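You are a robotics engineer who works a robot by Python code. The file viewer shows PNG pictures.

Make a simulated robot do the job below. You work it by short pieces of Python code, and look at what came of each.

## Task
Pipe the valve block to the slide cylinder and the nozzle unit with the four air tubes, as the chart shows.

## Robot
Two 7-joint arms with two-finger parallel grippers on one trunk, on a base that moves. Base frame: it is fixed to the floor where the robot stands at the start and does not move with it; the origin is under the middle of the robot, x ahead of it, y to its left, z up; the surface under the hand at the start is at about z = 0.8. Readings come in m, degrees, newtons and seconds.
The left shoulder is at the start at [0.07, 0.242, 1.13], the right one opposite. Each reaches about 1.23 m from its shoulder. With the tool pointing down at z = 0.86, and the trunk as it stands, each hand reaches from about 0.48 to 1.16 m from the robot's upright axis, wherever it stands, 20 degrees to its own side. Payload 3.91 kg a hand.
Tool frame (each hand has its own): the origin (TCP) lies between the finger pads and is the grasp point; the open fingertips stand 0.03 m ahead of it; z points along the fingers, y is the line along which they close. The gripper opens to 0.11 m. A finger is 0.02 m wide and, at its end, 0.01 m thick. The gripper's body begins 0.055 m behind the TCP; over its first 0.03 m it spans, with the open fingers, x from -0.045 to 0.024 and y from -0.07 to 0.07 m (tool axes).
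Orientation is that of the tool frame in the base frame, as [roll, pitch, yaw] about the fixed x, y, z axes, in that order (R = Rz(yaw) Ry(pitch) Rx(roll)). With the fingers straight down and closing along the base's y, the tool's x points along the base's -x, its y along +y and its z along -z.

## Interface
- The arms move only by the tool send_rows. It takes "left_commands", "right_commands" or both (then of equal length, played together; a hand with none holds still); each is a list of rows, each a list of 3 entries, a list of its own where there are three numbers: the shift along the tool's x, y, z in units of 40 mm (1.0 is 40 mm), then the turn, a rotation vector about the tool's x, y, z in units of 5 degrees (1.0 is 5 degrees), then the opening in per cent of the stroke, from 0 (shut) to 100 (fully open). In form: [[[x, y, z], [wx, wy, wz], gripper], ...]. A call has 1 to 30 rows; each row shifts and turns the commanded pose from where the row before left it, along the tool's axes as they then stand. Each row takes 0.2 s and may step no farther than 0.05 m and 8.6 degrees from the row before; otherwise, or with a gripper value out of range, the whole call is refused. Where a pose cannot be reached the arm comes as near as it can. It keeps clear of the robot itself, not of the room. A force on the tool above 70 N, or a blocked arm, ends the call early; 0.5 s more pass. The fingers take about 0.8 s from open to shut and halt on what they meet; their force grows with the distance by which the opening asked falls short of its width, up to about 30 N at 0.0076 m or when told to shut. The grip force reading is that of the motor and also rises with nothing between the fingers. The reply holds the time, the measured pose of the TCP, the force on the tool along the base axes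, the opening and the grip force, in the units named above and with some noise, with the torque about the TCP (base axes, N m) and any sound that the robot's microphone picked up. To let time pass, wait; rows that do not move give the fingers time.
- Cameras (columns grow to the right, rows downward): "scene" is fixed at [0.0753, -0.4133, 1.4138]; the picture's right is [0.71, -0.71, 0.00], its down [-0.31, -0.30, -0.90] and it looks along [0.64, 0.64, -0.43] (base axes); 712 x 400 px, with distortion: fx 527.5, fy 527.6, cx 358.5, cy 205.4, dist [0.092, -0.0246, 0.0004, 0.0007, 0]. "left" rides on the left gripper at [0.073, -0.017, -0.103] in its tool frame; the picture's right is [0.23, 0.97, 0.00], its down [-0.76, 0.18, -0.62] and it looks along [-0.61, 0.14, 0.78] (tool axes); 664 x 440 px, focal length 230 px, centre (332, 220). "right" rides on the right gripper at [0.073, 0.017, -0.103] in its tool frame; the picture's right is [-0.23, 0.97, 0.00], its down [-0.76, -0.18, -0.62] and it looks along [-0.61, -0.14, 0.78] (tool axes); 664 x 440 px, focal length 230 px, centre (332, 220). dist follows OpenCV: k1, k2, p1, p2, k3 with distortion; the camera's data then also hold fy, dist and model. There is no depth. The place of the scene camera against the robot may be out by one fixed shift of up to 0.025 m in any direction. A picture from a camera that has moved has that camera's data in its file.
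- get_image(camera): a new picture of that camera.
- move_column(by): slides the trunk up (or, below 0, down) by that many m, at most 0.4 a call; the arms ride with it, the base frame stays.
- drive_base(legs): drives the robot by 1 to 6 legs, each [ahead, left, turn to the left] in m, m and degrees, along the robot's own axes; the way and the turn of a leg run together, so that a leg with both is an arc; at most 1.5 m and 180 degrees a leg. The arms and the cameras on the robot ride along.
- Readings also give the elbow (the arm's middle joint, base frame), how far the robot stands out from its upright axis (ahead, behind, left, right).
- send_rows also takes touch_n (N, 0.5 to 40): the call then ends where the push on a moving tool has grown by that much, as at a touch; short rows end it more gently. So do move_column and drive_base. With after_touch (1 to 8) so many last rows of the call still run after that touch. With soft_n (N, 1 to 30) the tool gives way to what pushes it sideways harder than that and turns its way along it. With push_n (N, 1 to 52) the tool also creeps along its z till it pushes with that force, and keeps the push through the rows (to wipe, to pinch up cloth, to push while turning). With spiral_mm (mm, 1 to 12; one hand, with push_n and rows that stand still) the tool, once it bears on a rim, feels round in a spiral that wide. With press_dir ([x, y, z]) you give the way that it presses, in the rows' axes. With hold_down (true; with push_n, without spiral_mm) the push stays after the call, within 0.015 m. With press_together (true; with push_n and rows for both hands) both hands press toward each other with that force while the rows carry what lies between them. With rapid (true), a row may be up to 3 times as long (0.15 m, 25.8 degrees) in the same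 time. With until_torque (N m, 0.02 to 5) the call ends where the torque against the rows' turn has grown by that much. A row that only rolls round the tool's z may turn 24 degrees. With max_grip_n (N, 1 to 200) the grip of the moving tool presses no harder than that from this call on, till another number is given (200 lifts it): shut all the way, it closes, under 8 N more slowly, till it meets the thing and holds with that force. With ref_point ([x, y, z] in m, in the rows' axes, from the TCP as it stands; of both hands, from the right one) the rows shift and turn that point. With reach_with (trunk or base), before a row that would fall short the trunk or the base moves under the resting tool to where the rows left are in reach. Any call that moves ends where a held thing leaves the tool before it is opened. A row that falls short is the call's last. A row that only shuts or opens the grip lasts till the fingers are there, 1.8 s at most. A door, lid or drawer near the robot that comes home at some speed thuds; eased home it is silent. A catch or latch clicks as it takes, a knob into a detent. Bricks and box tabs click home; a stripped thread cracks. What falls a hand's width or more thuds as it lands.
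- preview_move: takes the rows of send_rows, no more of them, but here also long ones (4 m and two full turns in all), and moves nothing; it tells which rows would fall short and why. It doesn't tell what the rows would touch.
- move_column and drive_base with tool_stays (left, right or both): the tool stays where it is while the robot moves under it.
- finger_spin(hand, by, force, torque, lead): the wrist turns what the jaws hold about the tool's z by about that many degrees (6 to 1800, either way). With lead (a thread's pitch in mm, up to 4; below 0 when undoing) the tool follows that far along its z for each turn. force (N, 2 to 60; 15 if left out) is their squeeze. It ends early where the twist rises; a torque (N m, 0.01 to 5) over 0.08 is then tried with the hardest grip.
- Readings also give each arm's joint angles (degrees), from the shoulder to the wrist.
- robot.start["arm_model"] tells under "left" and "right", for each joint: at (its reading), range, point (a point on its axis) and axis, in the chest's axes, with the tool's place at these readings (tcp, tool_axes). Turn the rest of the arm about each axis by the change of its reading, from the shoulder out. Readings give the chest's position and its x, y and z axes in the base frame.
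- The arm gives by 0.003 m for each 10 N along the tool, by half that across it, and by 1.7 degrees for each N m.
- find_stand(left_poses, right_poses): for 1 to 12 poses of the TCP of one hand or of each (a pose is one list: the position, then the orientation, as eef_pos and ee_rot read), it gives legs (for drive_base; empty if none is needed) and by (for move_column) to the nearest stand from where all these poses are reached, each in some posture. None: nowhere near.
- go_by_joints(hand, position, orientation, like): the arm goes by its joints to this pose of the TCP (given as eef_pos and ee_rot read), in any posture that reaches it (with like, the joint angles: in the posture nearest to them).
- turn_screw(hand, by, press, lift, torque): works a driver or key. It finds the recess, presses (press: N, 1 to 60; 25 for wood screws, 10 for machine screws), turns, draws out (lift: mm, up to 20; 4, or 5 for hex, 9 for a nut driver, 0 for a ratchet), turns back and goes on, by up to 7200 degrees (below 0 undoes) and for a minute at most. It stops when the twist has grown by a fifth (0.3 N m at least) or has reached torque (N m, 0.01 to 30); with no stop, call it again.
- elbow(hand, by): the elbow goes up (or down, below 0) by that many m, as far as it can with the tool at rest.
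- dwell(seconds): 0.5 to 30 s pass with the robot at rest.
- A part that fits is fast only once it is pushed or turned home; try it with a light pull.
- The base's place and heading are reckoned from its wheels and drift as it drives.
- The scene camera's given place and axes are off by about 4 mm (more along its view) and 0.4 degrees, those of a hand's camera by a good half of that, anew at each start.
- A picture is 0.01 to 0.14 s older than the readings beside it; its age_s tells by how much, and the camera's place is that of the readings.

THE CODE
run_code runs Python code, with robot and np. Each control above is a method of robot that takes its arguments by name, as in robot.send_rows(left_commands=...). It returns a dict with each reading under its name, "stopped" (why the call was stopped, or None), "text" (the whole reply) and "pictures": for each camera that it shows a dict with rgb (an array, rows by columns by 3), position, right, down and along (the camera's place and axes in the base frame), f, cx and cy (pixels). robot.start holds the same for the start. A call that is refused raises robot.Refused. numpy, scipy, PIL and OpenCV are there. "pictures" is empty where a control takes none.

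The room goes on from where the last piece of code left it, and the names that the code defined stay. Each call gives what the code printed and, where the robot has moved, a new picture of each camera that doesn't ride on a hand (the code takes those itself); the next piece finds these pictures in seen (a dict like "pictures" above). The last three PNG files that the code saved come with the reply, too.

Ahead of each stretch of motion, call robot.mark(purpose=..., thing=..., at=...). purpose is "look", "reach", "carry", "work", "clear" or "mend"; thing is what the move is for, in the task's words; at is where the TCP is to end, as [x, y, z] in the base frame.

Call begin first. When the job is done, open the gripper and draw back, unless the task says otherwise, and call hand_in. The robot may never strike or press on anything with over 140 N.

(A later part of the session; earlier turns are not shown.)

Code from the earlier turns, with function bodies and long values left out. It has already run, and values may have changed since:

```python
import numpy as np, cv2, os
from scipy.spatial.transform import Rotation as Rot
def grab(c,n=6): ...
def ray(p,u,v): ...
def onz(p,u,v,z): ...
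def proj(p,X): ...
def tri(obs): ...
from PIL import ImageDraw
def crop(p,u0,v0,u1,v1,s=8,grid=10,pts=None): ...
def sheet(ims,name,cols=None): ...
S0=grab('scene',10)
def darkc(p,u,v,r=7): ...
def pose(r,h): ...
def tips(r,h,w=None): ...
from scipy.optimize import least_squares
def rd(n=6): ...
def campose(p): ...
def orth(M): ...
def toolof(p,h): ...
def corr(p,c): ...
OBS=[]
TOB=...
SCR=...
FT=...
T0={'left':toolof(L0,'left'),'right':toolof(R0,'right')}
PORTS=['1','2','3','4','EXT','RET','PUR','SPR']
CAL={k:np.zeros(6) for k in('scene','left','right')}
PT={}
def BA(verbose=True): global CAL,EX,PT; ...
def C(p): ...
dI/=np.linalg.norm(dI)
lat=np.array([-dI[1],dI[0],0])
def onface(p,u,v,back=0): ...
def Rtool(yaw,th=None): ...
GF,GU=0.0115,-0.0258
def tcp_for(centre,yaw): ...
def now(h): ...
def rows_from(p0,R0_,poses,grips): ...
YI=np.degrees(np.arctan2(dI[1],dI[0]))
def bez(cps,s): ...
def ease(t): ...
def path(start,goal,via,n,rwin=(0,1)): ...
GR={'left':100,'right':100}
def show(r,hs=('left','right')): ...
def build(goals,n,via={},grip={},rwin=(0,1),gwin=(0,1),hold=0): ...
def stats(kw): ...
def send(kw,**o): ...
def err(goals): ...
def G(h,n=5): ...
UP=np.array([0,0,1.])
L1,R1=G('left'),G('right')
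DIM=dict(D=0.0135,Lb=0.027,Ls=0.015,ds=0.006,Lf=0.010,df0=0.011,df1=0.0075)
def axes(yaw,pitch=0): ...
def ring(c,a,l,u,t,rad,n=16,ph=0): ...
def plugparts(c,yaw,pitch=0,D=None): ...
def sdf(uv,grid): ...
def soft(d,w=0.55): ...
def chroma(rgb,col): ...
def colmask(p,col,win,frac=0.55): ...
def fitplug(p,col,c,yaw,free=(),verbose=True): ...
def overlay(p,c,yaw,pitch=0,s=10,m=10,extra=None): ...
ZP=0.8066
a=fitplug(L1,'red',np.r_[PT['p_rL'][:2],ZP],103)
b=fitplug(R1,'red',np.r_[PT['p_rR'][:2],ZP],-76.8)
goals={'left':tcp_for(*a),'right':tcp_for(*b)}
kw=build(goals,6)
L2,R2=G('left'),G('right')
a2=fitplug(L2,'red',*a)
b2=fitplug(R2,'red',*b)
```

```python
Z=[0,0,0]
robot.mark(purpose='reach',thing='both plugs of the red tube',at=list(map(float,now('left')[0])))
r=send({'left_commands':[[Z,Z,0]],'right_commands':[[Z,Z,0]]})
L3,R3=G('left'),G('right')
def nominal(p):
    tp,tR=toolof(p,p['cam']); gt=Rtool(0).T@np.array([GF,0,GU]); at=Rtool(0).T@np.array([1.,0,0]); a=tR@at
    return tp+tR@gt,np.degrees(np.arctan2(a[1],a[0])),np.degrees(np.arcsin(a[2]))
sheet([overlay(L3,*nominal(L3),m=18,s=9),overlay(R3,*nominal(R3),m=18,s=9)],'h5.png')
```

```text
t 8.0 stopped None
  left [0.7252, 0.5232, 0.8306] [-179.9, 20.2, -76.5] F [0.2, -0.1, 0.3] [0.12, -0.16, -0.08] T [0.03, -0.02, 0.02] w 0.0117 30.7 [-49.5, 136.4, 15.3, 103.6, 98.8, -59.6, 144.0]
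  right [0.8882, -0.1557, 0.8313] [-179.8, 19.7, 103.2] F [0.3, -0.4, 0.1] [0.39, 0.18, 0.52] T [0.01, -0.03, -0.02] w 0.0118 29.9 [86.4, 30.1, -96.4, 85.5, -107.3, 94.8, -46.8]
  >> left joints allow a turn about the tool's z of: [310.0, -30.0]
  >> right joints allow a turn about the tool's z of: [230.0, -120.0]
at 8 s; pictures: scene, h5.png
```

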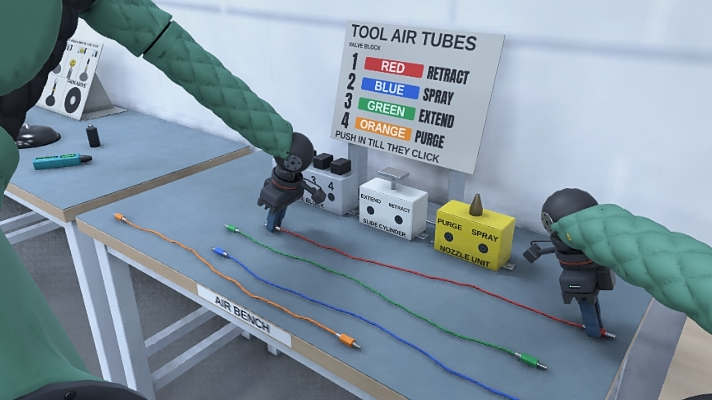

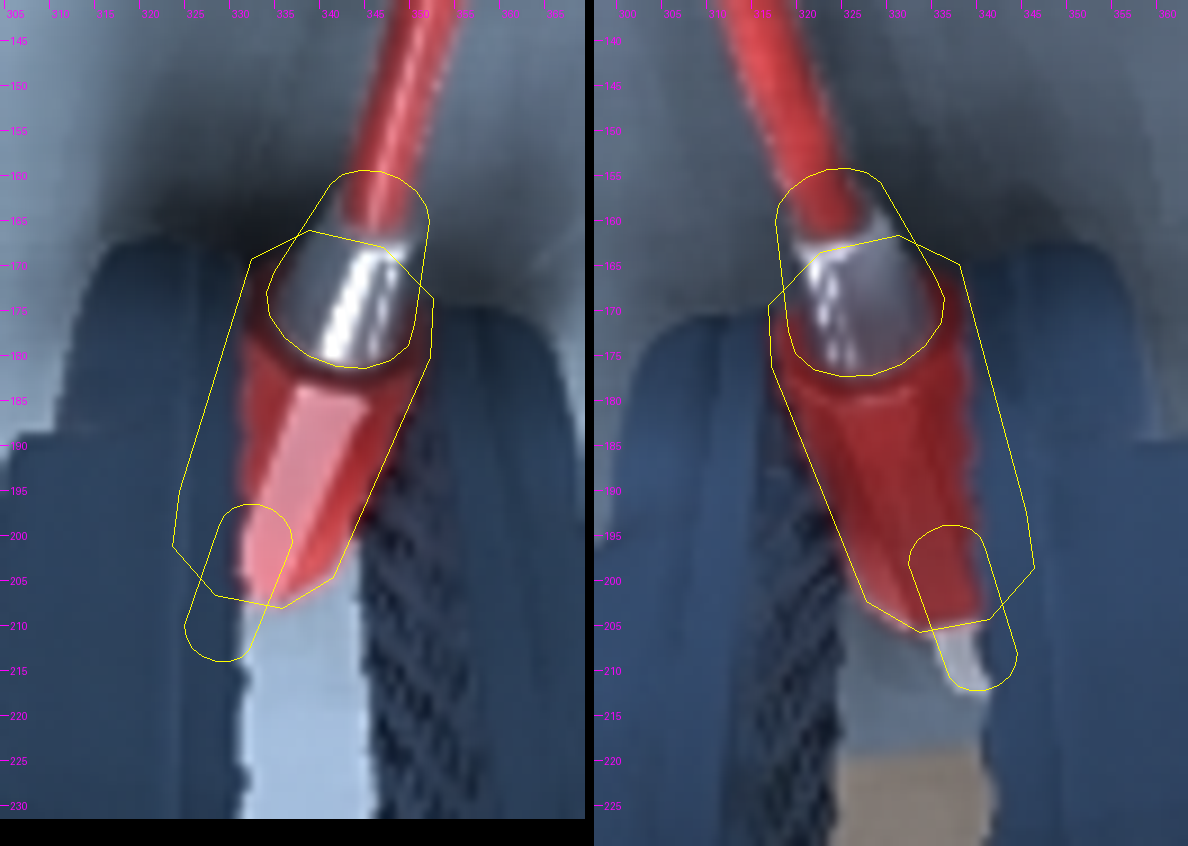

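```python
for p in(L3,R3):
    tp,tR=toolof(p,p['cam']); print(tp,Rot.from_matrix(tR).as_euler('xyz',degrees=True),nominal(p))
print(a2,b2)
def inhand_from_table(p,c):
    tp,tR=toolof(p,p['cam']); g=tR.T@(c-tp); g[1]=0
    a=np.cross(tR[:,1],UP); a/=np.linalg.norm(a); a=tR.T@a
    if a[0]>0:a=-a
    return g,a
HELD={'left':inhand_from_table(L3,a2[0]),'right':inhand_from_table(R3,b2[0])}
print(HELD,Rtool(0).T@np.array([GF,0,GU]))
TIP=DIM['Lb']/2+DIM['Ls']
def insert_pose(h,port,gap,off=np.zeros(3)):
    # pose of the TCP with the spigot's tip `gap` before the face
    g,a=HELD[h]; th=np.arctan2(a[2],-a[0]); R=Rtool(YI,th)
    return PT[port]+off-dI*(gap+TIP)-R@g,R
goals={'left':insert_pose('left','1',0.012),'right':insert_pose('right','RET',0.012)}
print(goals)
s={h:now(h) for h in goals}
via={'left':[s['left'][0]+UP*0.07,goals['left'][0]-dI*0.06+UP*0.02],'right':[s['right'][0]+UP*0.08-dI*0.05,goals['right'][0]-dI*0.14+UP*0.04-lat*0.12,goals['right'][0]-dI*0.07+UP*0.005]}
kw=build(goals,22,via); stats(kw); print(robot.preview_move(**kw)['text'])
def clearance(h,ps):
    # least distance of spigot tip / gripper corners before the plane of the faces
    g,a=HELD[h]; pts=[g+a*TIP]+[np.array([x,y,z]) for x in(-.045,.024) for y in(-.07,.07) for z in(-.055,-.085)]
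    return [round(float(min((PT['1']-(q+Q@t))@dI for t in pts))*1000) for q,Q in ps]
for h in goals: print(h,clearance(h,path(s[h],goals[h],via[h],22)))
pL,pR=[path(s[h],goals[h],via[h],22) for h in('left','right')]
print([round(float(np.linalg.norm(a_[0]-b_[0])),3) for a_,b_ in zip(pL,pR)])
```

```text
[0.7242 0.5216 0.8315] [-179.7525   20.047   -76.5045] (array([0.7216, 0.5328, 0.8057]), np.float64(103.41087536349943), np.float64(0.047125631709216444))
[ 0.8868 -0.1566  0.8323] [-179.7594   19.7089  103.2327] (array([ 0.8893, -0.1677,  0.8064]), np.float64(-76.84956936970065), np.float64(-0.29094103394543114))
(array([0.7225, 0.5319, 0.8066]), np.float64(103.55379770796462)) (array([ 0.8894, -0.1676,  0.8066]), np.float64(-76.79171067291807))
{'left': (array([-0.0012,  0.    ,  0.027 ]), array([-0.9394, -0.    ,  0.3428])), 'right': (array([-0.002,  0.   ,  0.028]), array([-0.9414,  0.    ,  0.3372]))} [-0.002   0.      0.0282]
{'left': (array([0.8088, 0.6644, 0.8695]), array([[-0.9318, -0.1272,  0.34  ],
       [-0.1195,  0.9919,  0.0436],
       [-0.3428,  0.    , -0.9394]])), 'right': (array([0.8553, 0.2902, 0.8704]), array([[-0.9338, -0.1272,  0.3345],
       [-0.1198,  0.9919,  0.0429],
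       [-0.3372,  0.    , -0.9414]]))}
left_commands 22 max step 12.7 mm 5.7 deg
right_commands 22 max step 32.5 mm 5.0 deg
every row is in reach
left [80, 82, 82, 80, 77, 74, 70, 67, 63, 59, 56, 53, 49, 46, 43, 40, 37, 34, 26, 20, 15, 12]
right [10, 16, 24, 32, 40, 48, 55, 62, 68, 74, 79, 82, 84, 85, 83, 80, 74, 62, 47, 33, 21, 13]
[0.696, 0.691, 0.682, 0.668, 0.652, 0.635, 0.616, 0.597, 0.577, 0.556, 0.535, 0.513, 0.492, 0.471, 0.451, 0.432, 0.414, 0.399, 0.388, 0.381, 0.378, 0.377]
at 8 s; pictures: scene
```

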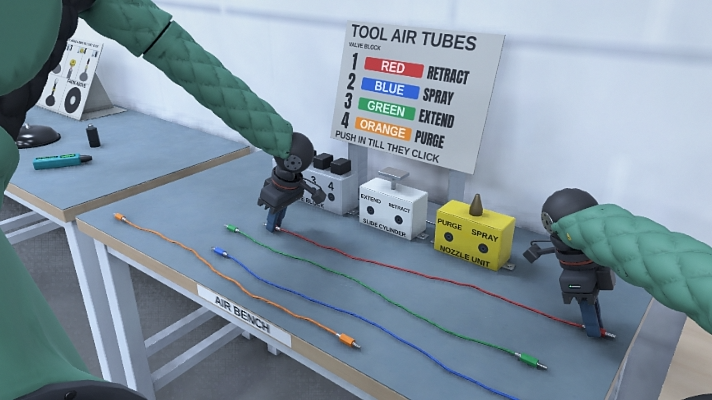

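```python
robot.mark(purpose='carry',thing='red tube to port 1 and RETRACT',at=list(map(float,goals['left'][0])))
r=send(kw); err(goals)
L4,R4=G('left'),G('right')
def heldpose(p):
    h=p['cam'];tp,tR=toolof(p,h); g,a=HELD[h]; a=tR@a
    return tp+tR@g,np.degrees(np.arctan2(a[1],a[0])),np.degrees(np.arcsin(a[2]))
RP=0.0115
def portrings(k,rs=None): return np.vstack([ring(PT[k],dI,lat,UP,0,q,48) for q in (rs or (RP,0.004))])
sheet([crop(L4,100,0,664,300,2,50),crop(R4,100,0,664,300,2,50)],'h6.png',1)
sheet([overlay(L4,*heldpose(L4),m=18,s=8,extra=portrings('1')),overlay(R4,*heldpose(R4),m=18,s=8,extra=portrings('RET'))],'h7.png')
```

```text
t 13.1 stopped None
  left [0.8106, 0.6658, 0.8707] [179.7, 19.8, -172.9] F [-1.5, 0.7, -0.6] None T [0.03, 0.01, -0.01] w 0.0117 30.0 [-48.1, 118.1, 22.4, 90.6, 100.0, -43.5, 25.9]
  right [0.8585, 0.2909, 0.8693] [180.0, 20.1, -172.9] F [0.0, 0.5, -1.1] None T [0.02, -0.01, -0.03] w 0.0118 30.4 [88.5, -1.7, -96.0, 72.1, -109.0, 76.0, -109.9]
  >> left joints allow a turn about the tool's z of: [190.0, -180.0]
  >> right joints allow a turn about the tool's z of: [310.0, -60.0]
 err left [1.1 2.5 0.7] [ 0.11  0.45 -0.21]
 err right [ 3.8 -0.2  0.6] [-0.03 -0.33  0.01]
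at 13 s; pictures: scene, h6.png, h7.png
```

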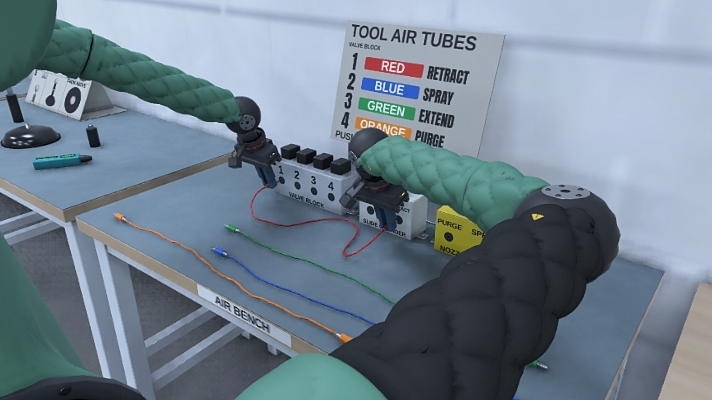

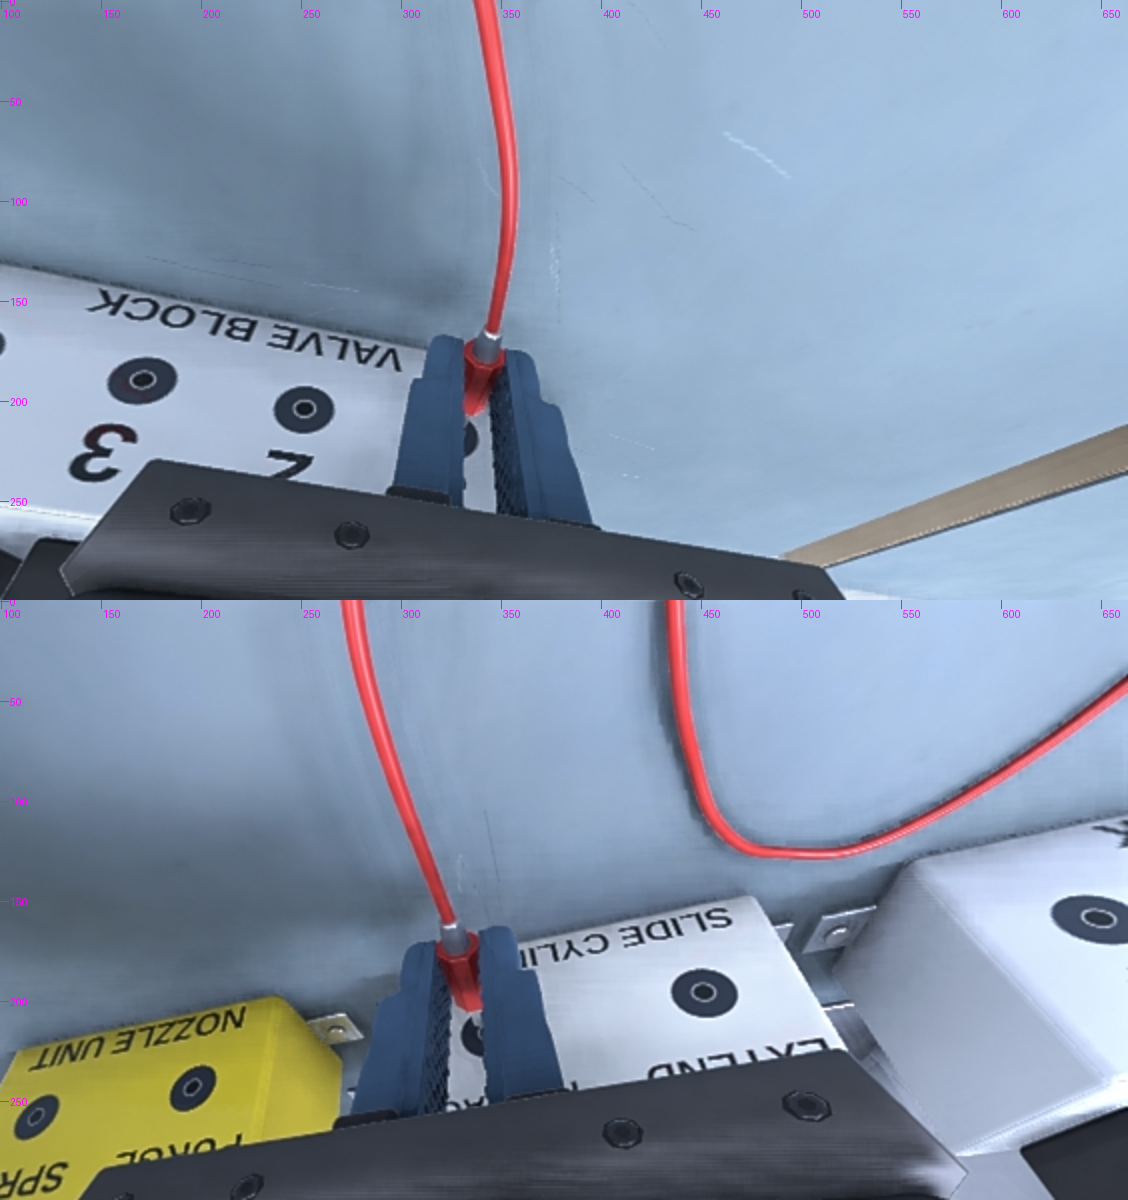

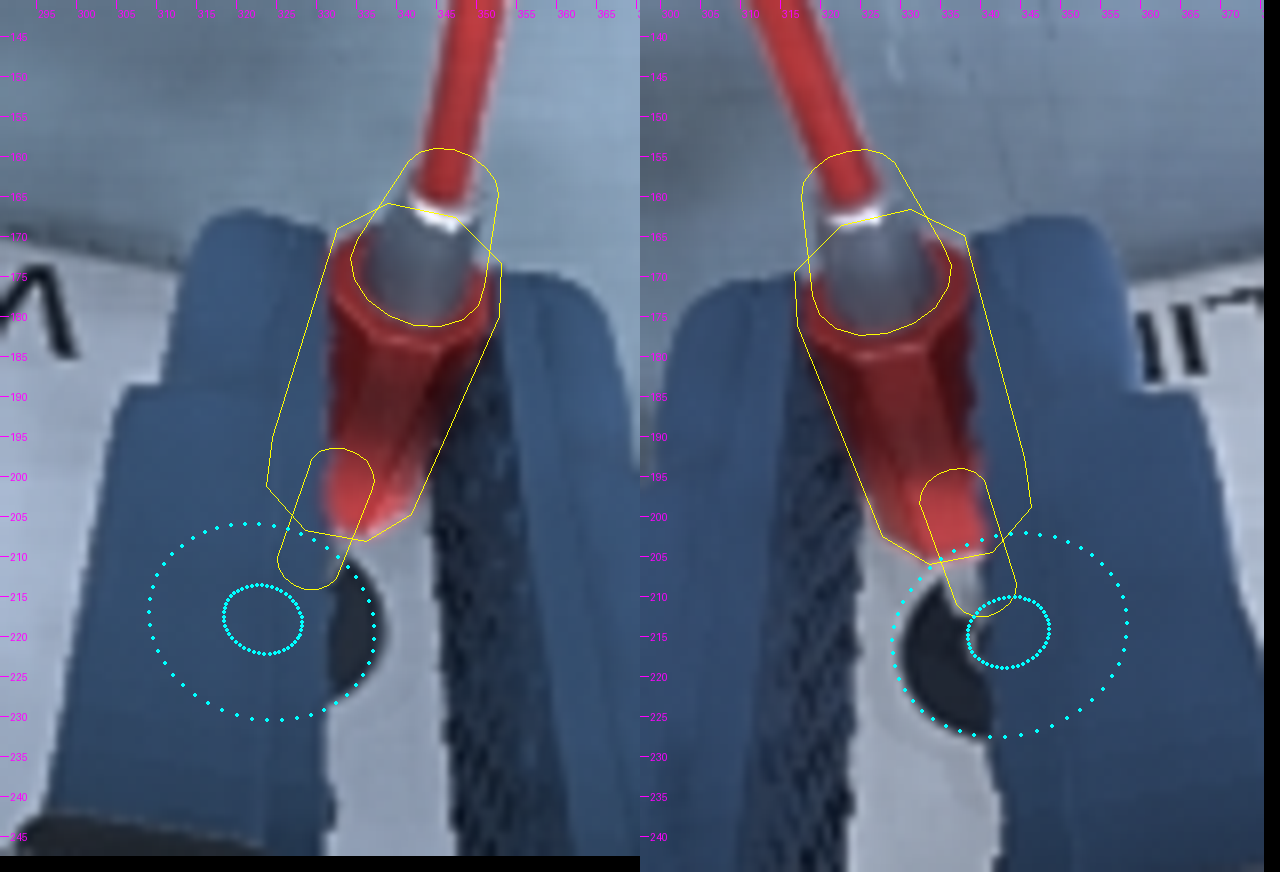

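```python
def fitdisc(p,k,fixr=None,keep=None,show=False):
    pc=C(p); c=PT[k].copy(); g=p['rgb'].astype(np.float32).mean(2)
    g=(g/255)**1.0
    from scipy.ndimage import map_coordinates
    an=np.radians(np.arange(0,360,5.)); rad=fixr or RP
    for it in range(3):
        w=0.004 if it==0 else 0.0025
        rr=np.linspace(rad-w,rad+w,41); pts=[]
        for t in an:
            e=np.cos(t)*lat+np.sin(t)*UP; uv=proj(pc,c+np.outer(rr,e))
            if uv.min()<1 or uv[:,0].max()>g.shape[1]-2 or uv[:,1].max()>g.shape[0]-2: continue
            if keep is not None and not keep(uv): continue
            v=map_coordinates(g,[uv[:,1],uv[:,0]],order=1); lo,hi=v[:6].mean(),v[-6:].mean()
            if hi-lo<0.15: continue
            i=np.where((v[:-1]<(lo+hi)/2)&(v[1:]>=(lo+hi)/2))[0]
            if len(i)!=1: continue
            i=i[0]; q=rr[i]+(rr[1]-rr[0])*((lo+hi)/2-v[i])/(v[i+1]-v[i]); pts.append([q*np.cos(t),q*np.sin(t)])
        pts=np.array(pts)
        if len(pts)<8: return None
        s=least_squares(lambda x:(np.linalg.norm(pts-x[:2],axis=1)-(fixr or x[2]))*1e3,[0,0,rad],x_scale=1e-3,loss='soft_l1',f_scale=0.15)
        c=c+s.x[0]*lat+s.x[1]*UP; rad=fixr or s.x[2]
    d=c-PT[k]
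    print(p['cam'],k,'n',len(pts),'lat,up mm',round(d@lat*1000,2),round(d[2]*1000,2),'r',round(rad*1000,2),'rms',s.fun.std().round(2))
    return proj(pc,c)[0],rad
new=[]
for p,ks in((L1,'123'),(L4,'23'),(R4,['4','EXT','PUR','SPR'])):
    for k in ks:
        f=fitdisc(p,k); new.append((p,k,*f[0],0.25))
fitdisc(L4,'1',0.011,lambda uv:uv[:,0].min()>332.5 and uv[:,1].min()>211); fitdisc(R4,'RET',0.011,lambda uv:uv[:,0].max()<339 and uv[:,1].min()>208)
```

```text
left 1 n 72 lat,up mm -0.77 0.32 r 10.79 rms 0.1
left 2 n 72 lat,up mm -0.54 0.32 r 10.84 rms 0.09
left 3 n 72 lat,up mm -0.24 0.29 r 10.9 rms 0.07
left 2 n 72 lat,up mm 1.77 -0.83 r 10.91 rms 0.08
left 3 n 72 lat,up mm 2.07 -0.78 r 10.91 rms 0.1
right 4 n 47 lat,up mm -1.94 0.85 r 10.76 rms 0.08
right EXT n 72 lat,up mm -1.13 1.18 r 10.78 rms 0.08
right PUR n 72 lat,up mm 1.86 1.78 r 10.62 rms 0.11
right SPR n 72 lat,up mm 3.52 1.83 r 10.67 rms 0.09
right RET n 20 lat,up mm 0.28 1.2 r 11.0 rms 0.05
at 13 s; pictures: none, as the robot has not moved
```

```python
OBS=[o for o in OBS if not(o[0] is L1 and o[1] in PORTS)]+new
OBS+= [(L2,'p_rL',*proj(C(L2),a2[0])[0],0.5),(R2,'p_rR',*proj(C(R2),b2[0])[0],0.5)]
OBS.append((L4,'1',*fitdisc(L4,'1',0.0109,lambda uv:uv[:,0].min()>330 and uv[:,1].min()>211)[0],0.8)) if False else None
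NUI={}
def BA2(verbose=True):
    global CAL,EX
    names=sorted({o[1] for o in OBS}); pics=[]
    for o in OBS:
        if o[0]['cam']!='scene' and not any(o[0] is q for q in pics): pics.append(o[0])
    idx={id(p):i for i,p in enumerate(pics)}; npic=len(pics)
    x0=np.r_[CAL['scene'],CAL['left'],CAL['right'],EX,np.ravel([NUI.get(id(p),np.zeros(6)) for p in pics]),np.ravel([PT[n] for n in names])]
    def f(x,show=False):
        Cc=dict(scene=x[:6],left=x[6:12],right=x[12:18]); e=x[18:27]; N=x[27:27+6*npic].reshape(-1,6); X=dict(zip(names,x[27+6*npic:].reshape(-1,3)))
        res=[Cc['scene'][:3]/0.015,Cc['scene'][3:]/np.radians(0.4),N[:,:3]/0.0012,N[:,3:]/np.radians(0.12)]
        for h in('left','right'): res+=[Cc[h][:3]/0.0025,Cc[h][3:]/np.radians(0.3)]
        cache={}
        def cp(p,nu=True):
            k=(id(p),nu)
            if k not in cache:
                q=corr(p,Cc[p['cam']])
                cache[k]=corr(q,N[idx[id(p)]]) if nu and id(p) in idx else q
            return cache[k]
        for p,n,u,v,s in OBS:
            d=proj(cp(p),X[n])[0]-(u,v); res.append(d/s)
            if show and np.abs(d).max()>1.5*s: print(p['cam'],n,d.round(2))
        res.append(e[6:9]/0.0005)
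        for p,xyz,u,v in TOB:
            tp,tR=toolof(p,p['cam']); xyz=np.array(xyz)+np.sign(xyz)*e[6:9]
            res.append((proj(cp(p,False),tp+tR@xyz)[0]-(u,v))/0.5)
        res.append([(e[0]-0.024)/0.003])
        for p,uv in SCR:
            tp,tR=toolof(p,p['cam'])
            for y,q in zip((-e[3],-e[2],e[2],e[3]),uv): res.append((proj(cp(p,False),tp+tR@np.array([e[0],y,e[1]]))[0]-q)/0.6)
        for h,xyz,u,v in FT: res.append((proj(cp(S0),T0[h][0]+T0[h][1]@np.array(xyz))[0]-(u,v))/1.0)
        d_=X['1']-X['SPR']; nrm=np.array([d_[1],-d_[0],0]); nrm/=np.linalg.norm(nrm)
        for n in names:
            if n in PORTS: res.append([(X[n][2]-e[4])/0.0002,(X[n]-X['1'])@nrm/0.0005])
            if n.startswith('p_'): res.append([(X[n][2]-e[5])/0.0002])
        res.append((X['1']-2*X['2']+X['3'])/0.0001); res.append((X['2']-2*X['3']+X['4'])/0.0001)
        return np.concatenate([np.ravel(a) for a in res])
    s=least_squares(f,x0,x_scale=0.001,loss='soft_l1',f_scale=2); x=s.x
    CAL=dict(scene=x[:6],left=x[6:12],right=x[12:18]); EX=x[18:27]; PT.update(dict(zip(names,x[27+6*npic:].reshape(-1,3))))
    for p,n in zip(pics,x[27:27+6*npic].reshape(-1,6)): NUI[id(p)]=n
    f(x,True); print('cost',s.cost,len(s.fun)-len(x))
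    for k in CAL: print(k,CAL[k][:3]*1000,np.degrees(CAL[k][3:]))
    for p in pics: print(p['cam'],p['position'],(campose(p)[1]@NUI[id(p)][:3]*1000).round(1),np.degrees(NUI[id(p)][3:]).round(2))
    print(EX)
    d_=PT['1']-PT['SPR']; nrm=np.array([d_[1],-d_[0],0]); nrm/=np.linalg.norm(nrm); print('yaw',np.degrees(np.arctan2(nrm[1],nrm[0])))
    for n in PORTS: print(n,PT[n],round((PT[n]-PT['1'])@nrm*1000,2),round(np.linalg.norm(PT[n]-PT['1'])*1000,2))
    return nrm
nrm=BA2()
```

```text
cost 11.862527643174237 99
scene [-12.4837   8.0429  13.7601] [-0.1632  0.2741 -0.2369]
left [-2.6009  0.5433 -3.7954] [-0.0448 -0.1111 -0.0656]
right [-0.7183  1.5308  4.3372] [ 0.0049 -0.0143  0.0941]
left [0.4532 0.6415 1.2453] [-0.6  0.1  0.6] [ 0.   -0.01 -0.03]
right [0.6663 0.0073 1.2084] [-0.1  0.5 -0.2] [0.02 0.01 0.04]
left [0.7657 0.4246 0.9451] [-0.5  0.1 -0.1] [-0.01  0.01  0.03]
right [ 0.8786 -0.0515  0.9453] [ 0.3 -0.1  0.1] [-0.    0.01  0.  ]
left [0.7102 0.6358 0.9407] [ 0.2 -0.7  0.4] [-0.01 -0.02 -0.01]
right [0.7531 0.2947 0.9424] [-1.2  0.4 -0.7] [ 0.04 -0.01  0.06]
left [0.7653 0.425  0.9016] [0.4 0.5 0.4] [-0.01 -0.02 -0.  ]
right [ 0.8805 -0.0514  0.9047] [0.7 0.  0. ] [0.   0.02 0.  ]
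[ 0.0232 -0.0638  0.0252  0.0459  0.8441  0.8063 -0.0002  0.0006 -0.0001]
yaw 7.303277242051938
1 [0.8599 0.6718 0.8441] 0.0 0.0
2 [0.8672 0.6142 0.8441] -0.03 58.07
3 [0.8746 0.5566 0.8441] -0.05 116.14
4 [0.8819 0.499  0.8441] -0.07 174.21
EXT [0.8976 0.3771 0.8441] -0.01 297.15
RET [0.9079 0.2974 0.8441] 0.01 377.47
PUR [0.9244 0.1686 0.8441] 0.0 507.29
SPR [0.9345 0.0892 0.8441] 0.0 587.37
at 13 s; pictures: none, as the robot has not moved
```

```python
dI=nrm.copy(); lat=np.array([-dI[1],dI[0],0]); YI=np.degrees(np.arctan2(dI[1],dI[0])); ZP=0.8064
import io,contextlib
def quiet(f,*a,**k):
    with contextlib.redirect_stdout(io.StringIO()): return f(*a,**k)
def local(p,ks,verbose=True):
    ob=[]
    for k in ks:
        f=quiet(fitdisc,p,k)
        if f is not None and abs(f[1]-0.0108)<0.0005: ob.append((k,f[0]))
    pc=C(p)
    def f(x):
        q=corr(pc,x); return np.r_[np.ravel([(proj(q,PT[k])[0]-uv)/0.2 for k,uv in ob]),x[:3]/0.0015,x[3:]/np.radians(0.1)]
    s=least_squares(f,np.zeros(6),x_scale=1e-3); q=corr(pc,s.x)
    p['loc']=q
    if verbose: print(' local',p['cam'],[k for k,_ in ob],'shift',(campose(pc)[1]@s.x[:3]*1000).round(1),np.degrees(s.x[3:]).round(2),'res px',(s.fun[:-6]*0.2).round(2))
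    return q
def port_local(p,k):
    # the port as this picture's nominal frame has it
    cp,cR=campose(C(p)); qp,qR=campose(p['loc']); return cp+cR@(qR.T@(PT[k]-qp))
def tiperr(p,k):
    c,y,pi=heldpose(p); a=axes(y,pi)[0]; d=c+a*TIP-port_local(p,k)
    print(' tip-port',p['cam'],k,'along %.1f lat %.1f up %.1f'%(d@dI*1000,d@lat*1000,d[2]*1000),'yaw %.2f pitch %.2f'%(y-YI,pi)); return d
# in-hand place again, with the new calibration
for h,p2,p3,q in(('left',L2,L3,a2),('right',R2,R3,b2)):
    dz=(campose(p2)[1]@NUI[id(p2)][:3])[2]
    c,y=fitplug(p2,'red',np.r_[q[0][:2],ZP-dz],q[1]); HELD[h]=inhand_from_table(p3,c)
print(HELD)
local(L4,'23');local(R4,['4','EXT','PUR','SPR']); tiperr(L4,'1');tiperr(R4,'RET')
def aim(p,k,gap): return insert_pose(p['cam'],k,gap,port_local(p,k)-PT[k])
goals={'left':aim(L4,'1',0.003),'right':aim(R4,'RET',0.003)}
kw=build(goals,4); stats(kw)
robot.mark(purpose='carry',thing='red tube to port 1 and RETRACT',at=list(map(float,goals['left'][0])))
r=send(kw); err(goals)
L5,R5=G('left'),G('right')
local(L5,'23');local(R5,['4','EXT','PUR','SPR']); tiperr(L5,'1');tiperr(R5,'RET')
def view(p,k): 
    return overlay(p,*heldpose(p),m=10,s=10,extra=portrings(k,(0.0109,0.004))+port_local(p,k)-PT[k])
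sheet([view(L5,'1'),view(R5,'RET')],'h8.png')
```

```text
red [722.28 532.58 103.55] cost 8.4
red [ 889.42 -167.99  -76.84] cost 10.5
{'left': (array([-0.0017,  0.    ,  0.0278]), array([-0.9394, -0.    ,  0.3428])), 'right': (array([-0.0022,  0.    ,  0.0283]), array([-0.9414,  0.    ,  0.3372]))}
 local left ['2', '3'] shift [ 0.3 -0.7  0.4] [-0.   -0.01 -0.  ] res px [-0.01 -0.    0.    0.01]
 local right ['4', 'EXT', 'PUR', 'SPR'] shift [-1.2  0.5 -0.7] [ 0.03 -0.01  0.07] res px [ 0.    0.03  0.01 -0.    0.   -0.04 -0.01 -0.01]
 tip-port left 1 along -10.1 lat 0.7 up 0.6 yaw -0.21 pitch -0.43
 tip-port right RET along -9.6 lat -0.5 up 0.4 yaw 0.01 pitch 0.32
left_commands 4 max step 2.2 mm 0.2 deg
right_commands 4 max step 2.2 mm 0.1 deg
t 15.0 stopped None
  left [0.8163, 0.6672, 0.8692] [-179.8, 20.0, -172.4] F [-0.2, -0.3, -0.5] None T [-0.01, 0.01, -0.02] w 0.0117 29.9 [-49.0, 118.5, 23.0, 89.7, 100.8, -43.1, 25.8]
  right [0.8634, 0.2916, 0.8725] [-180.0, 19.8, -172.8] F [-0.2, 0.4, 0.1] None T [0.02, 0.0, -0.04] w 0.0118 30.1 [88.5, -2.0, -95.9, 71.0, -108.6, 75.9, -110.7]
  >> left joints allow a turn about the tool's z of: [190.0, -180.0]
  >> right joints allow a turn about the tool's z of: [310.0, -60.0]
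 err left [-0.2 -0.5 -0.6] [-0.22  0.24  0.3 ]
 err right [-1.7  0.4  1. ] [-0.02 -0.01 -0.06]
 local left ['2', '3'] shift [0.1 0.1 0.9] [-0.01 -0.   -0.01] res px [ 0.02 -0.01 -0.02  0.02]
 local right ['4', 'EXT', 'PUR', 'SPR'] shift [-0.8  0.1 -0.6] [0.01 0.   0.  ] res px [-0.01 -0.02  0.02  0.02 -0.02  0.03  0.01 -0.04]
 tip-port left 1 along -3.5 lat 0.5 up -0.3 yaw 0.30 pitch -0.27
 tip-port right RET along -4.2 lat 0.2 up 1.2 yaw -0.06 pitch 0.01
at 15 s; pictures: scene, h8.png
```

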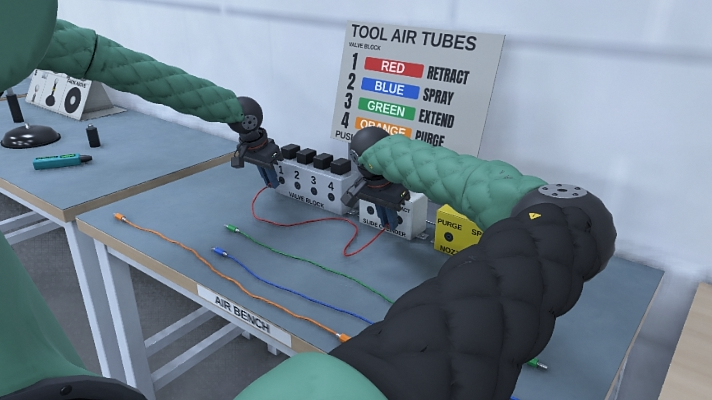

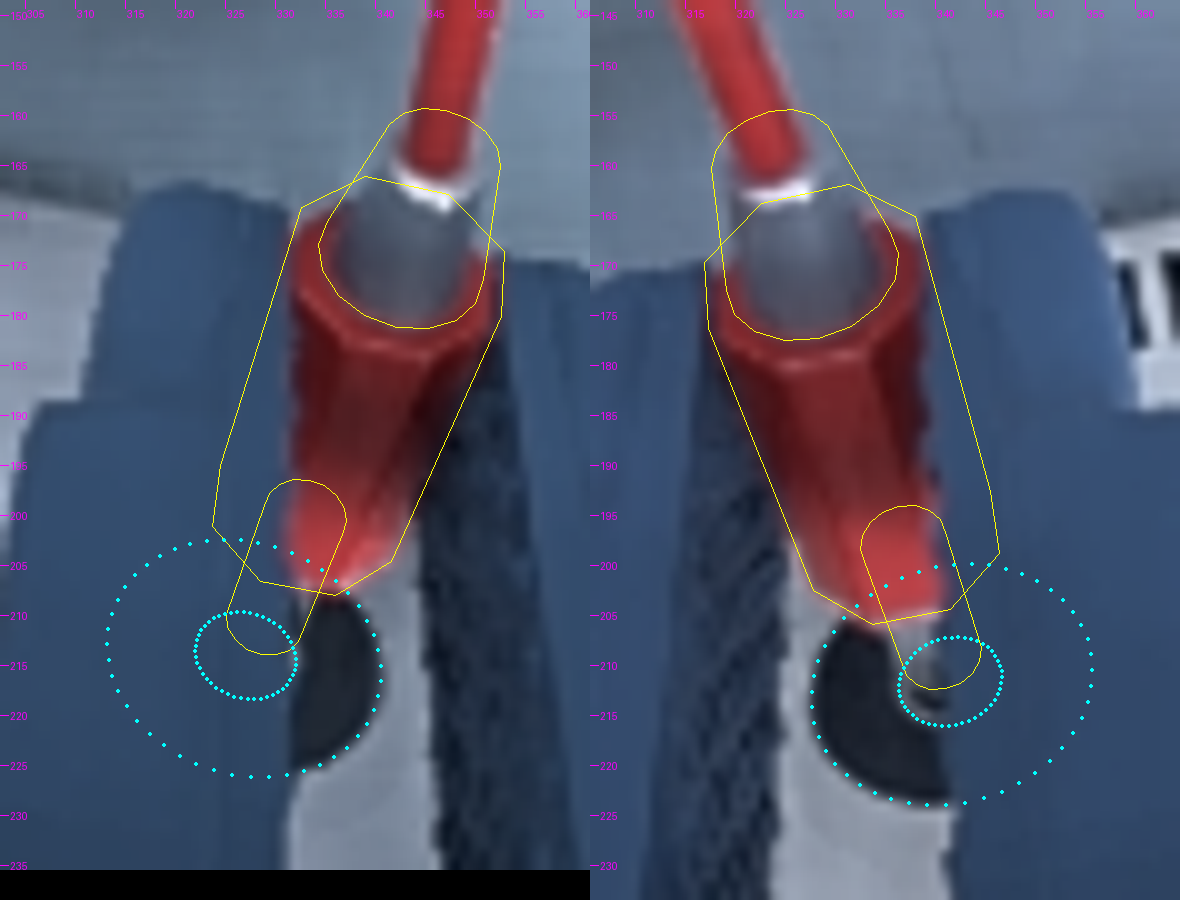

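```python
def shift_rows(h,vecs,grip=None):
    p,R=now(h); g=GR[h] if grip is None else grip
    return [[list(map(float,R.T@np.array(v)/0.04)),[0,0,0],float(g)] for v in vecs]
def fshow(r,h):
    F=np.array(r.get(h+'_mean force',r[h+'_force'])); print('  force along %.1f lat %.1f up %.1f'%(F@dI,F@lat,F[2]))
robot.mark(purpose='work',thing='red plug into valve block port 1',at=list(map(float,aim(L5,'1',-0.0155)[0])))
r=send({'left_commands':shift_rows('left',[dI*0.002+UP*0.0003]+[dI*0.002]*4)},touch_n=8); fshow(r,'left')
L6=G('left'); local(L6,'23'); tiperr(L6,'1'); view(L6,'1').save('h9.png')
```

```text
t 16.3 stopped None
  left [0.8258, 0.6674, 0.8706] [180.0, 20.0, -172.5] F [-4.2, -1.2, 0.3] None T [-0.04, 0.11, -0.03] w 0.0117 30.1 [-50.1, 119.3, 23.8, 88.5, 101.8, -42.9, 25.0]
  >> left joints allow a turn about the tool's z of: [190.0, -180.0]
  force along -4.3 lat -0.7 up 0.3
 local left ['2', '3'] shift [-0.1  0.1  0.2] [-0.   -0.    0.01] res px [ 0.    0.04 -0.   -0.04]
 tip-port left 1 along 4.6 lat -0.1 up 0.2 yaw 0.18 pitch -0.09
at 16 s; pictures: scene, h9.png
```

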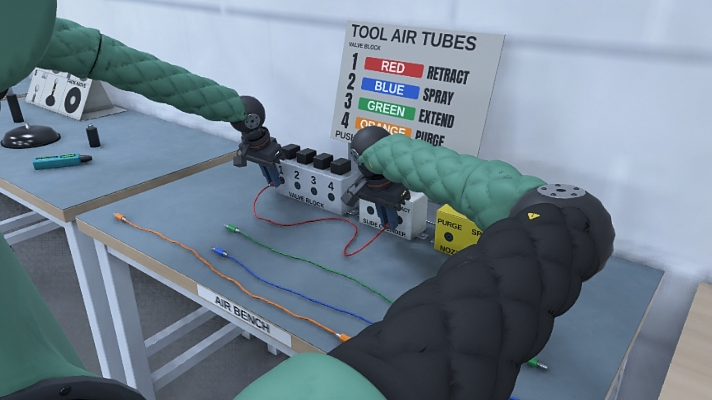

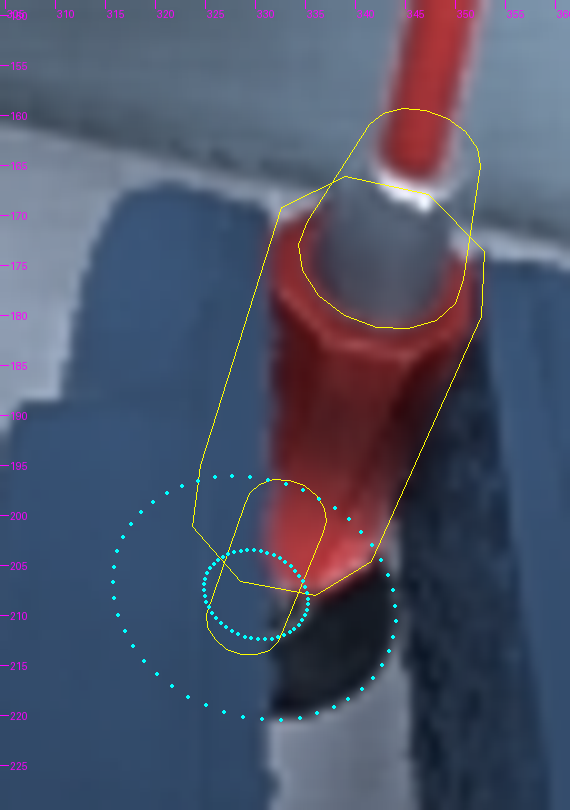

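```python
r=send({'left_commands':shift_rows('left',[dI*0.002]*7+[dI*0]*2)},touch_n=22); fshow(r,'left')
L7=G('left'); local(L7,'23'); tiperr(L7,'1'); view(L7,'1').save('h10.png')
```

```text
t 18.3 stopped None
  left [0.8359, 0.6688, 0.8694] [-179.9, 19.7, -172.4] F [-17.7, -2.8, 2.7] [-16.33, -3.87, 2.07] T [-0.08, 0.25, -0.07] w 0.0117 30.4 [-52.0, 120.4, 25.1, 86.3, 103.8, -43.4, 23.2]
  >> left joints allow a turn about the tool's z of: [190.0, -180.0]
  >> heard: snap
  force along -16.7 lat -1.8 up 2.1
 local left ['2', '3'] shift [0.8 0.7 0.4] [-0.01  0.01 -0.02] res px [ 0.   -0.04  0.    0.04]
 tip-port left 1 along 15.3 lat 0.0 up 0.4 yaw 0.05 pitch -0.63
at 18 s; pictures: scene, h10.png
```

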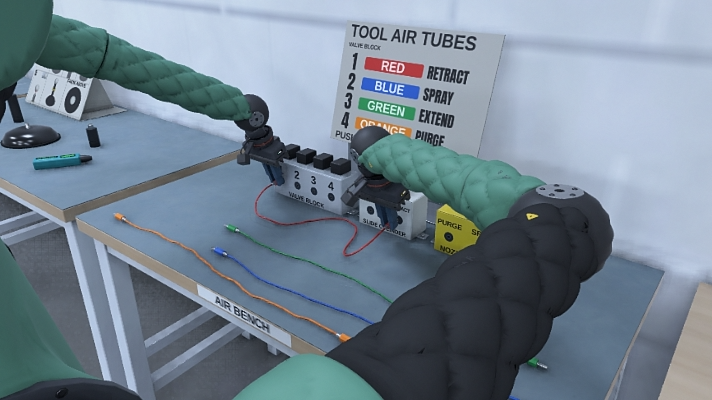

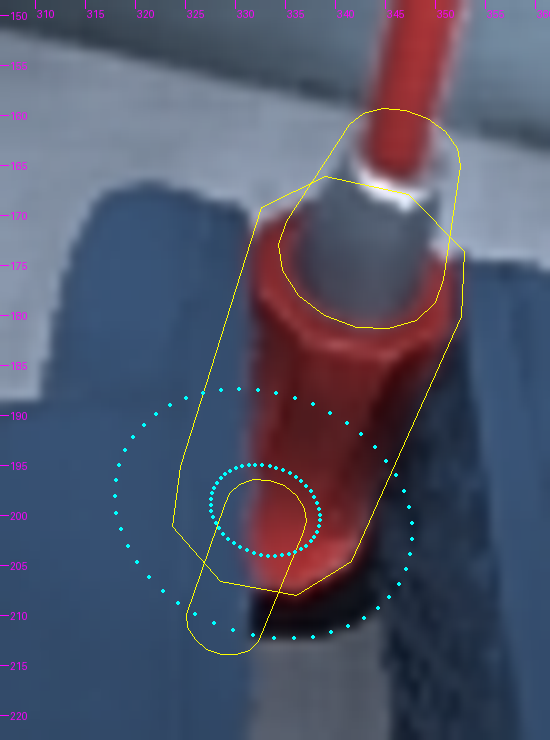

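```python
robot.mark(purpose='work',thing='light pull on the red plug in port 1',at=list(map(float,now('left')[0])))
r=send({'left_commands':shift_rows('left',[-dI*0.0016]*3+[dI*0]*3)}); fshow(r,'left')
L8=G('left'); local(L8,'23'); tiperr(L8,'1')
R6=G('right'); local(R6,['4','EXT','PUR','SPR']); tiperr(R6,'RET')
```

```text
t 19.6 stopped None
  left [0.8356, 0.6688, 0.8691] [-179.9, 20.1, -172.5] F [-3.8, -1.8, 1.1] [-4.67, -1.66, 1.14] T [-0.07, 0.07, -0.04] w 0.0117 30.2 [-51.5, 120.1, 24.7, 86.8, 103.0, -42.9, 23.9]
  >> left joints allow a turn about the tool's z of: [190.0, -180.0]
  force along -4.8 lat -1.1 up 1.1
 local left ['2', '3'] shift [-0.8  0.1 -0.1] [ 0.01 -0.    0.01] res px [ 0.02  0.02 -0.01 -0.02]
 tip-port left 1 along 15.3 lat 0.0 up 0.3 yaw 0.14 pitch 0.01
 local right ['4', 'EXT', 'PUR', 'SPR'] shift [-0.7 -0.5 -1.1] [0.05 0.07 0.14] res px [ 0.04  0.03 -0.06  0.02 -0.02 -0.01  0.03 -0.08]
 tip-port right RET along -3.7 lat 0.0 up 0.7 yaw -0.08 pitch -0.35
at 20 s; pictures: scene
```

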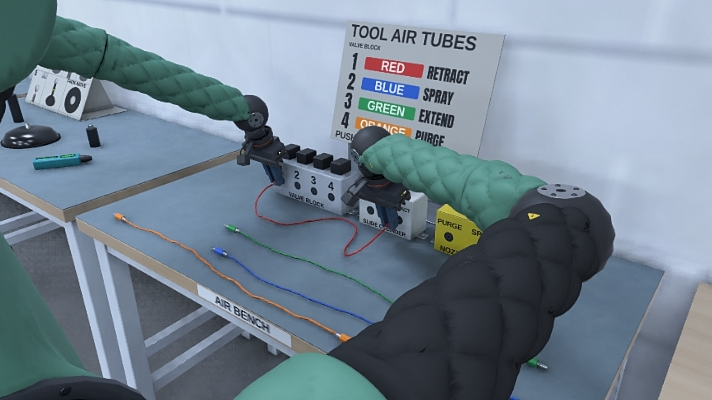

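```python
r=send({'left_commands':shift_rows('left',[-dI*0.0016]*3+[dI*0]*3)}); fshow(r,'left')
L8=G('left'); local(L8,'23'); tiperr(L8,'1')
```

```text
t 20.9 stopped None
  left [0.8326, 0.6682, 0.8699] [-179.8, 20.7, -172.5] F [9.0, 1.7, 1.1] [9.79, 1.63, 0.96] T [0.05, -0.31, 0.02] w 0.0117 30.3 [-50.7, 119.7, 24.2, 87.7, 101.8, -42.1, 24.8]
  >> left joints allow a turn about the tool's z of: [190.0, -180.0]
  force along 9.9 lat 0.4 up 1.0
 local left ['2', '3'] shift [ 0.3 -0.1 -0.6] [0.   0.   0.01] res px [-0.02  0.    0.02 -0.01]
 tip-port left 1 along 13.6 lat 0.1 up 0.5 yaw 0.12 pitch 0.71
at 21 s; pictures: scene
```

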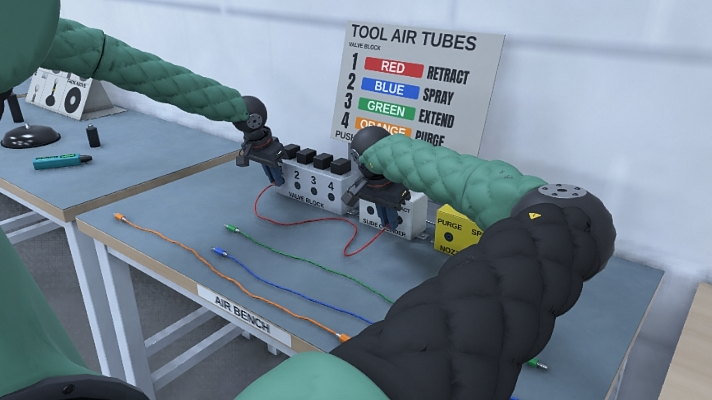

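```python
r=send({'left_commands':shift_rows('left',[dI*0.0018]*2)}); fshow(r,'left')
L8=G('left'); local(L8,'23'); tiperr(L8,'1')
R6=G('right'); local(R6,['4','EXT','PUR','SPR']); d=tiperr(R6,'RET')
def enter(h,p,k,depth=0.006):
    d=quiet(tiperr,p,k); side=d-(d@dI)*dI; gap=-(d@dI)
    n=int(np.ceil((gap+depth)/0.0021)); st_=(gap+depth)/n
    v=[dI*st_ for i in range(n)]; v[0]=v[0]-side
    return shift_rows(h,v)
robot.mark(purpose='work',thing='red plug into slide cylinder RETRACT',at=list(map(float,aim(R6,'RET',-0.0155)[0])))
r=send({'right_commands':enter('right',R6,'RET')},touch_n=8); fshow(r,'right')
R7=G('right'); local(R7,['4','EXT','PUR','SPR']); d=tiperr(R7,'RET'); view(R7,'RET').save('h11.png')
```

```text
t 21.5 stopped None
  left [0.8327, 0.6683, 0.8702] [180.0, 20.4, -172.5] F [-0.9, -2.3, 1.2] None T [-0.07, 0.02, -0.08] w 0.0117 30.2 [-51.1, 119.8, 24.5, 87.3, 102.5, -42.5, 24.3]
  >> left joints allow a turn about the tool's z of: [190.0, -180.0]
  force along -1.2 lat -2.2 up 1.2
 local left ['2', '3'] shift [ 0.4 -0.8  0.5] [-0.   -0.01 -0.02] res px [-0.01 -0.04 -0.    0.04]
 tip-port left 1 along 13.5 lat 0.1 up 0.5 yaw 0.08 pitch 0.23
 local right ['4', 'EXT', 'PUR', 'SPR'] shift [-0.8  1.  -1. ] [ 0.03  0.08 -0.02] res px [ 0.02 -0.02 -0.03  0.   -0.01  0.04  0.03 -0.04]
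 tip-port right RET along -4.2 lat 0.3 up 1.1 yaw -0.16 pitch -0.34
t 22.8 stopped None
  right [0.8723, 0.2934, 0.8692] [-179.9, 19.2, -172.8] F [-4.2, -0.9, -0.7] None T [-0.04, 0.11, 0.0] w 0.0118 30.0 [88.3, -2.8, -95.7, 68.7, -107.8, 75.9, -112.4]
  >> right joints allow a turn about the tool's z of: [310.0, -60.0]
  force along -4.3 lat -0.4 up -0.7
 local right ['4', 'EXT', 'PUR', 'SPR'] shift [-0.6  1.  -1.9] [0.06 0.15 0.09] res px [ 0.05  0.02 -0.08  0.01 -0.01 -0.03  0.05 -0.04]
 tip-port right RET along 4.9 lat 0.4 up -0.4 yaw -0.16 pitch -0.57
at 23 s; pictures: scene, h11.png
```

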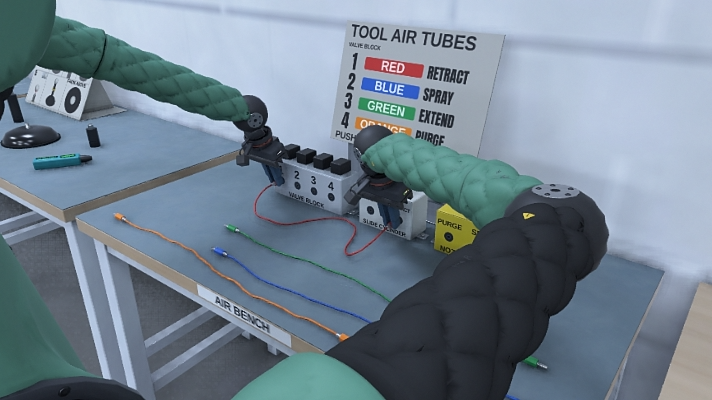

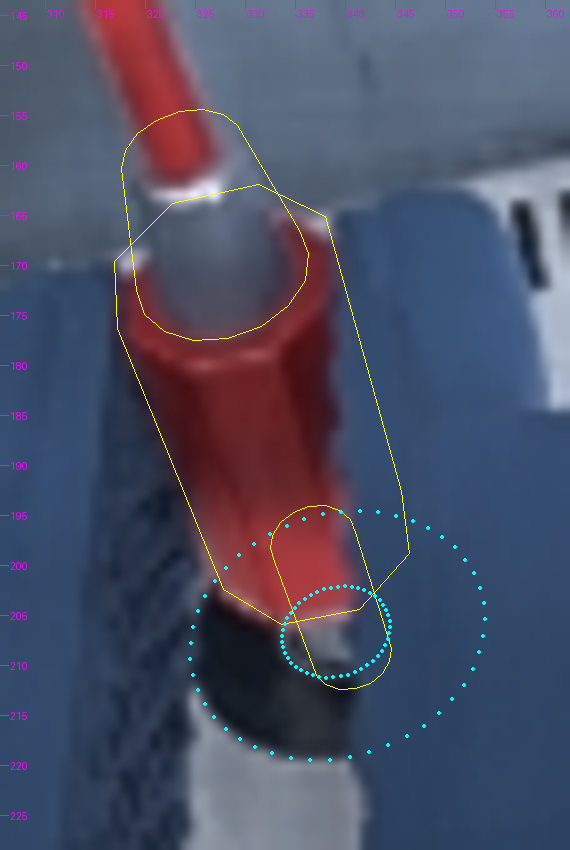

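```python
r=send({'right_commands':shift_rows('right',[dI*0.002]*7+[dI*0]*2)},touch_n=22); fshow(r,'right')
R8=G('right'); local(R8,['4','EXT','PUR','SPR']); d=tiperr(R8,'RET')
L9=G('left'); local(L9,'23'); tiperr(L9,'1')
sheet([view(L7,'1'),view(L9,'1'),view(R8,'RET')],'h12.png')
```

```text
t 24.8 stopped None
  right [0.8832, 0.2966, 0.8698] [-179.8, 18.9, -172.8] F [-16.4, -6.2, 2.1] [-15.9, -6.02, 2.15] T [-0.16, 0.28, -0.06] w 0.0118 30.4 [88.1, -3.7, -95.6, 65.9, -107.1, 75.8, -114.3]
  >> right joints allow a turn about the tool's z of: [310.0, -50.0]
  >> heard: snap
  force along -16.5 lat -3.9 up 2.1
 local right ['EXT', 'PUR', 'SPR'] shift [-1.1  0.  -0.6] [ 0.01  0.02 -0.03] res px [ 0.01 -0.03 -0.04  0.02  0.04  0.  ]
 tip-port right RET along 15.5 lat 0.4 up -0.5 yaw -0.19 pitch -0.91
 local left ['2', '3'] shift [ 0.3 -0.6  0.9] [-0.01 -0.01  0.02] res px [-0.01  0.07  0.   -0.05]
 tip-port left 1 along 13.4 lat 0.1 up 0.3 yaw 0.27 pitch 0.02
at 25 s; pictures: scene, h12.png
```

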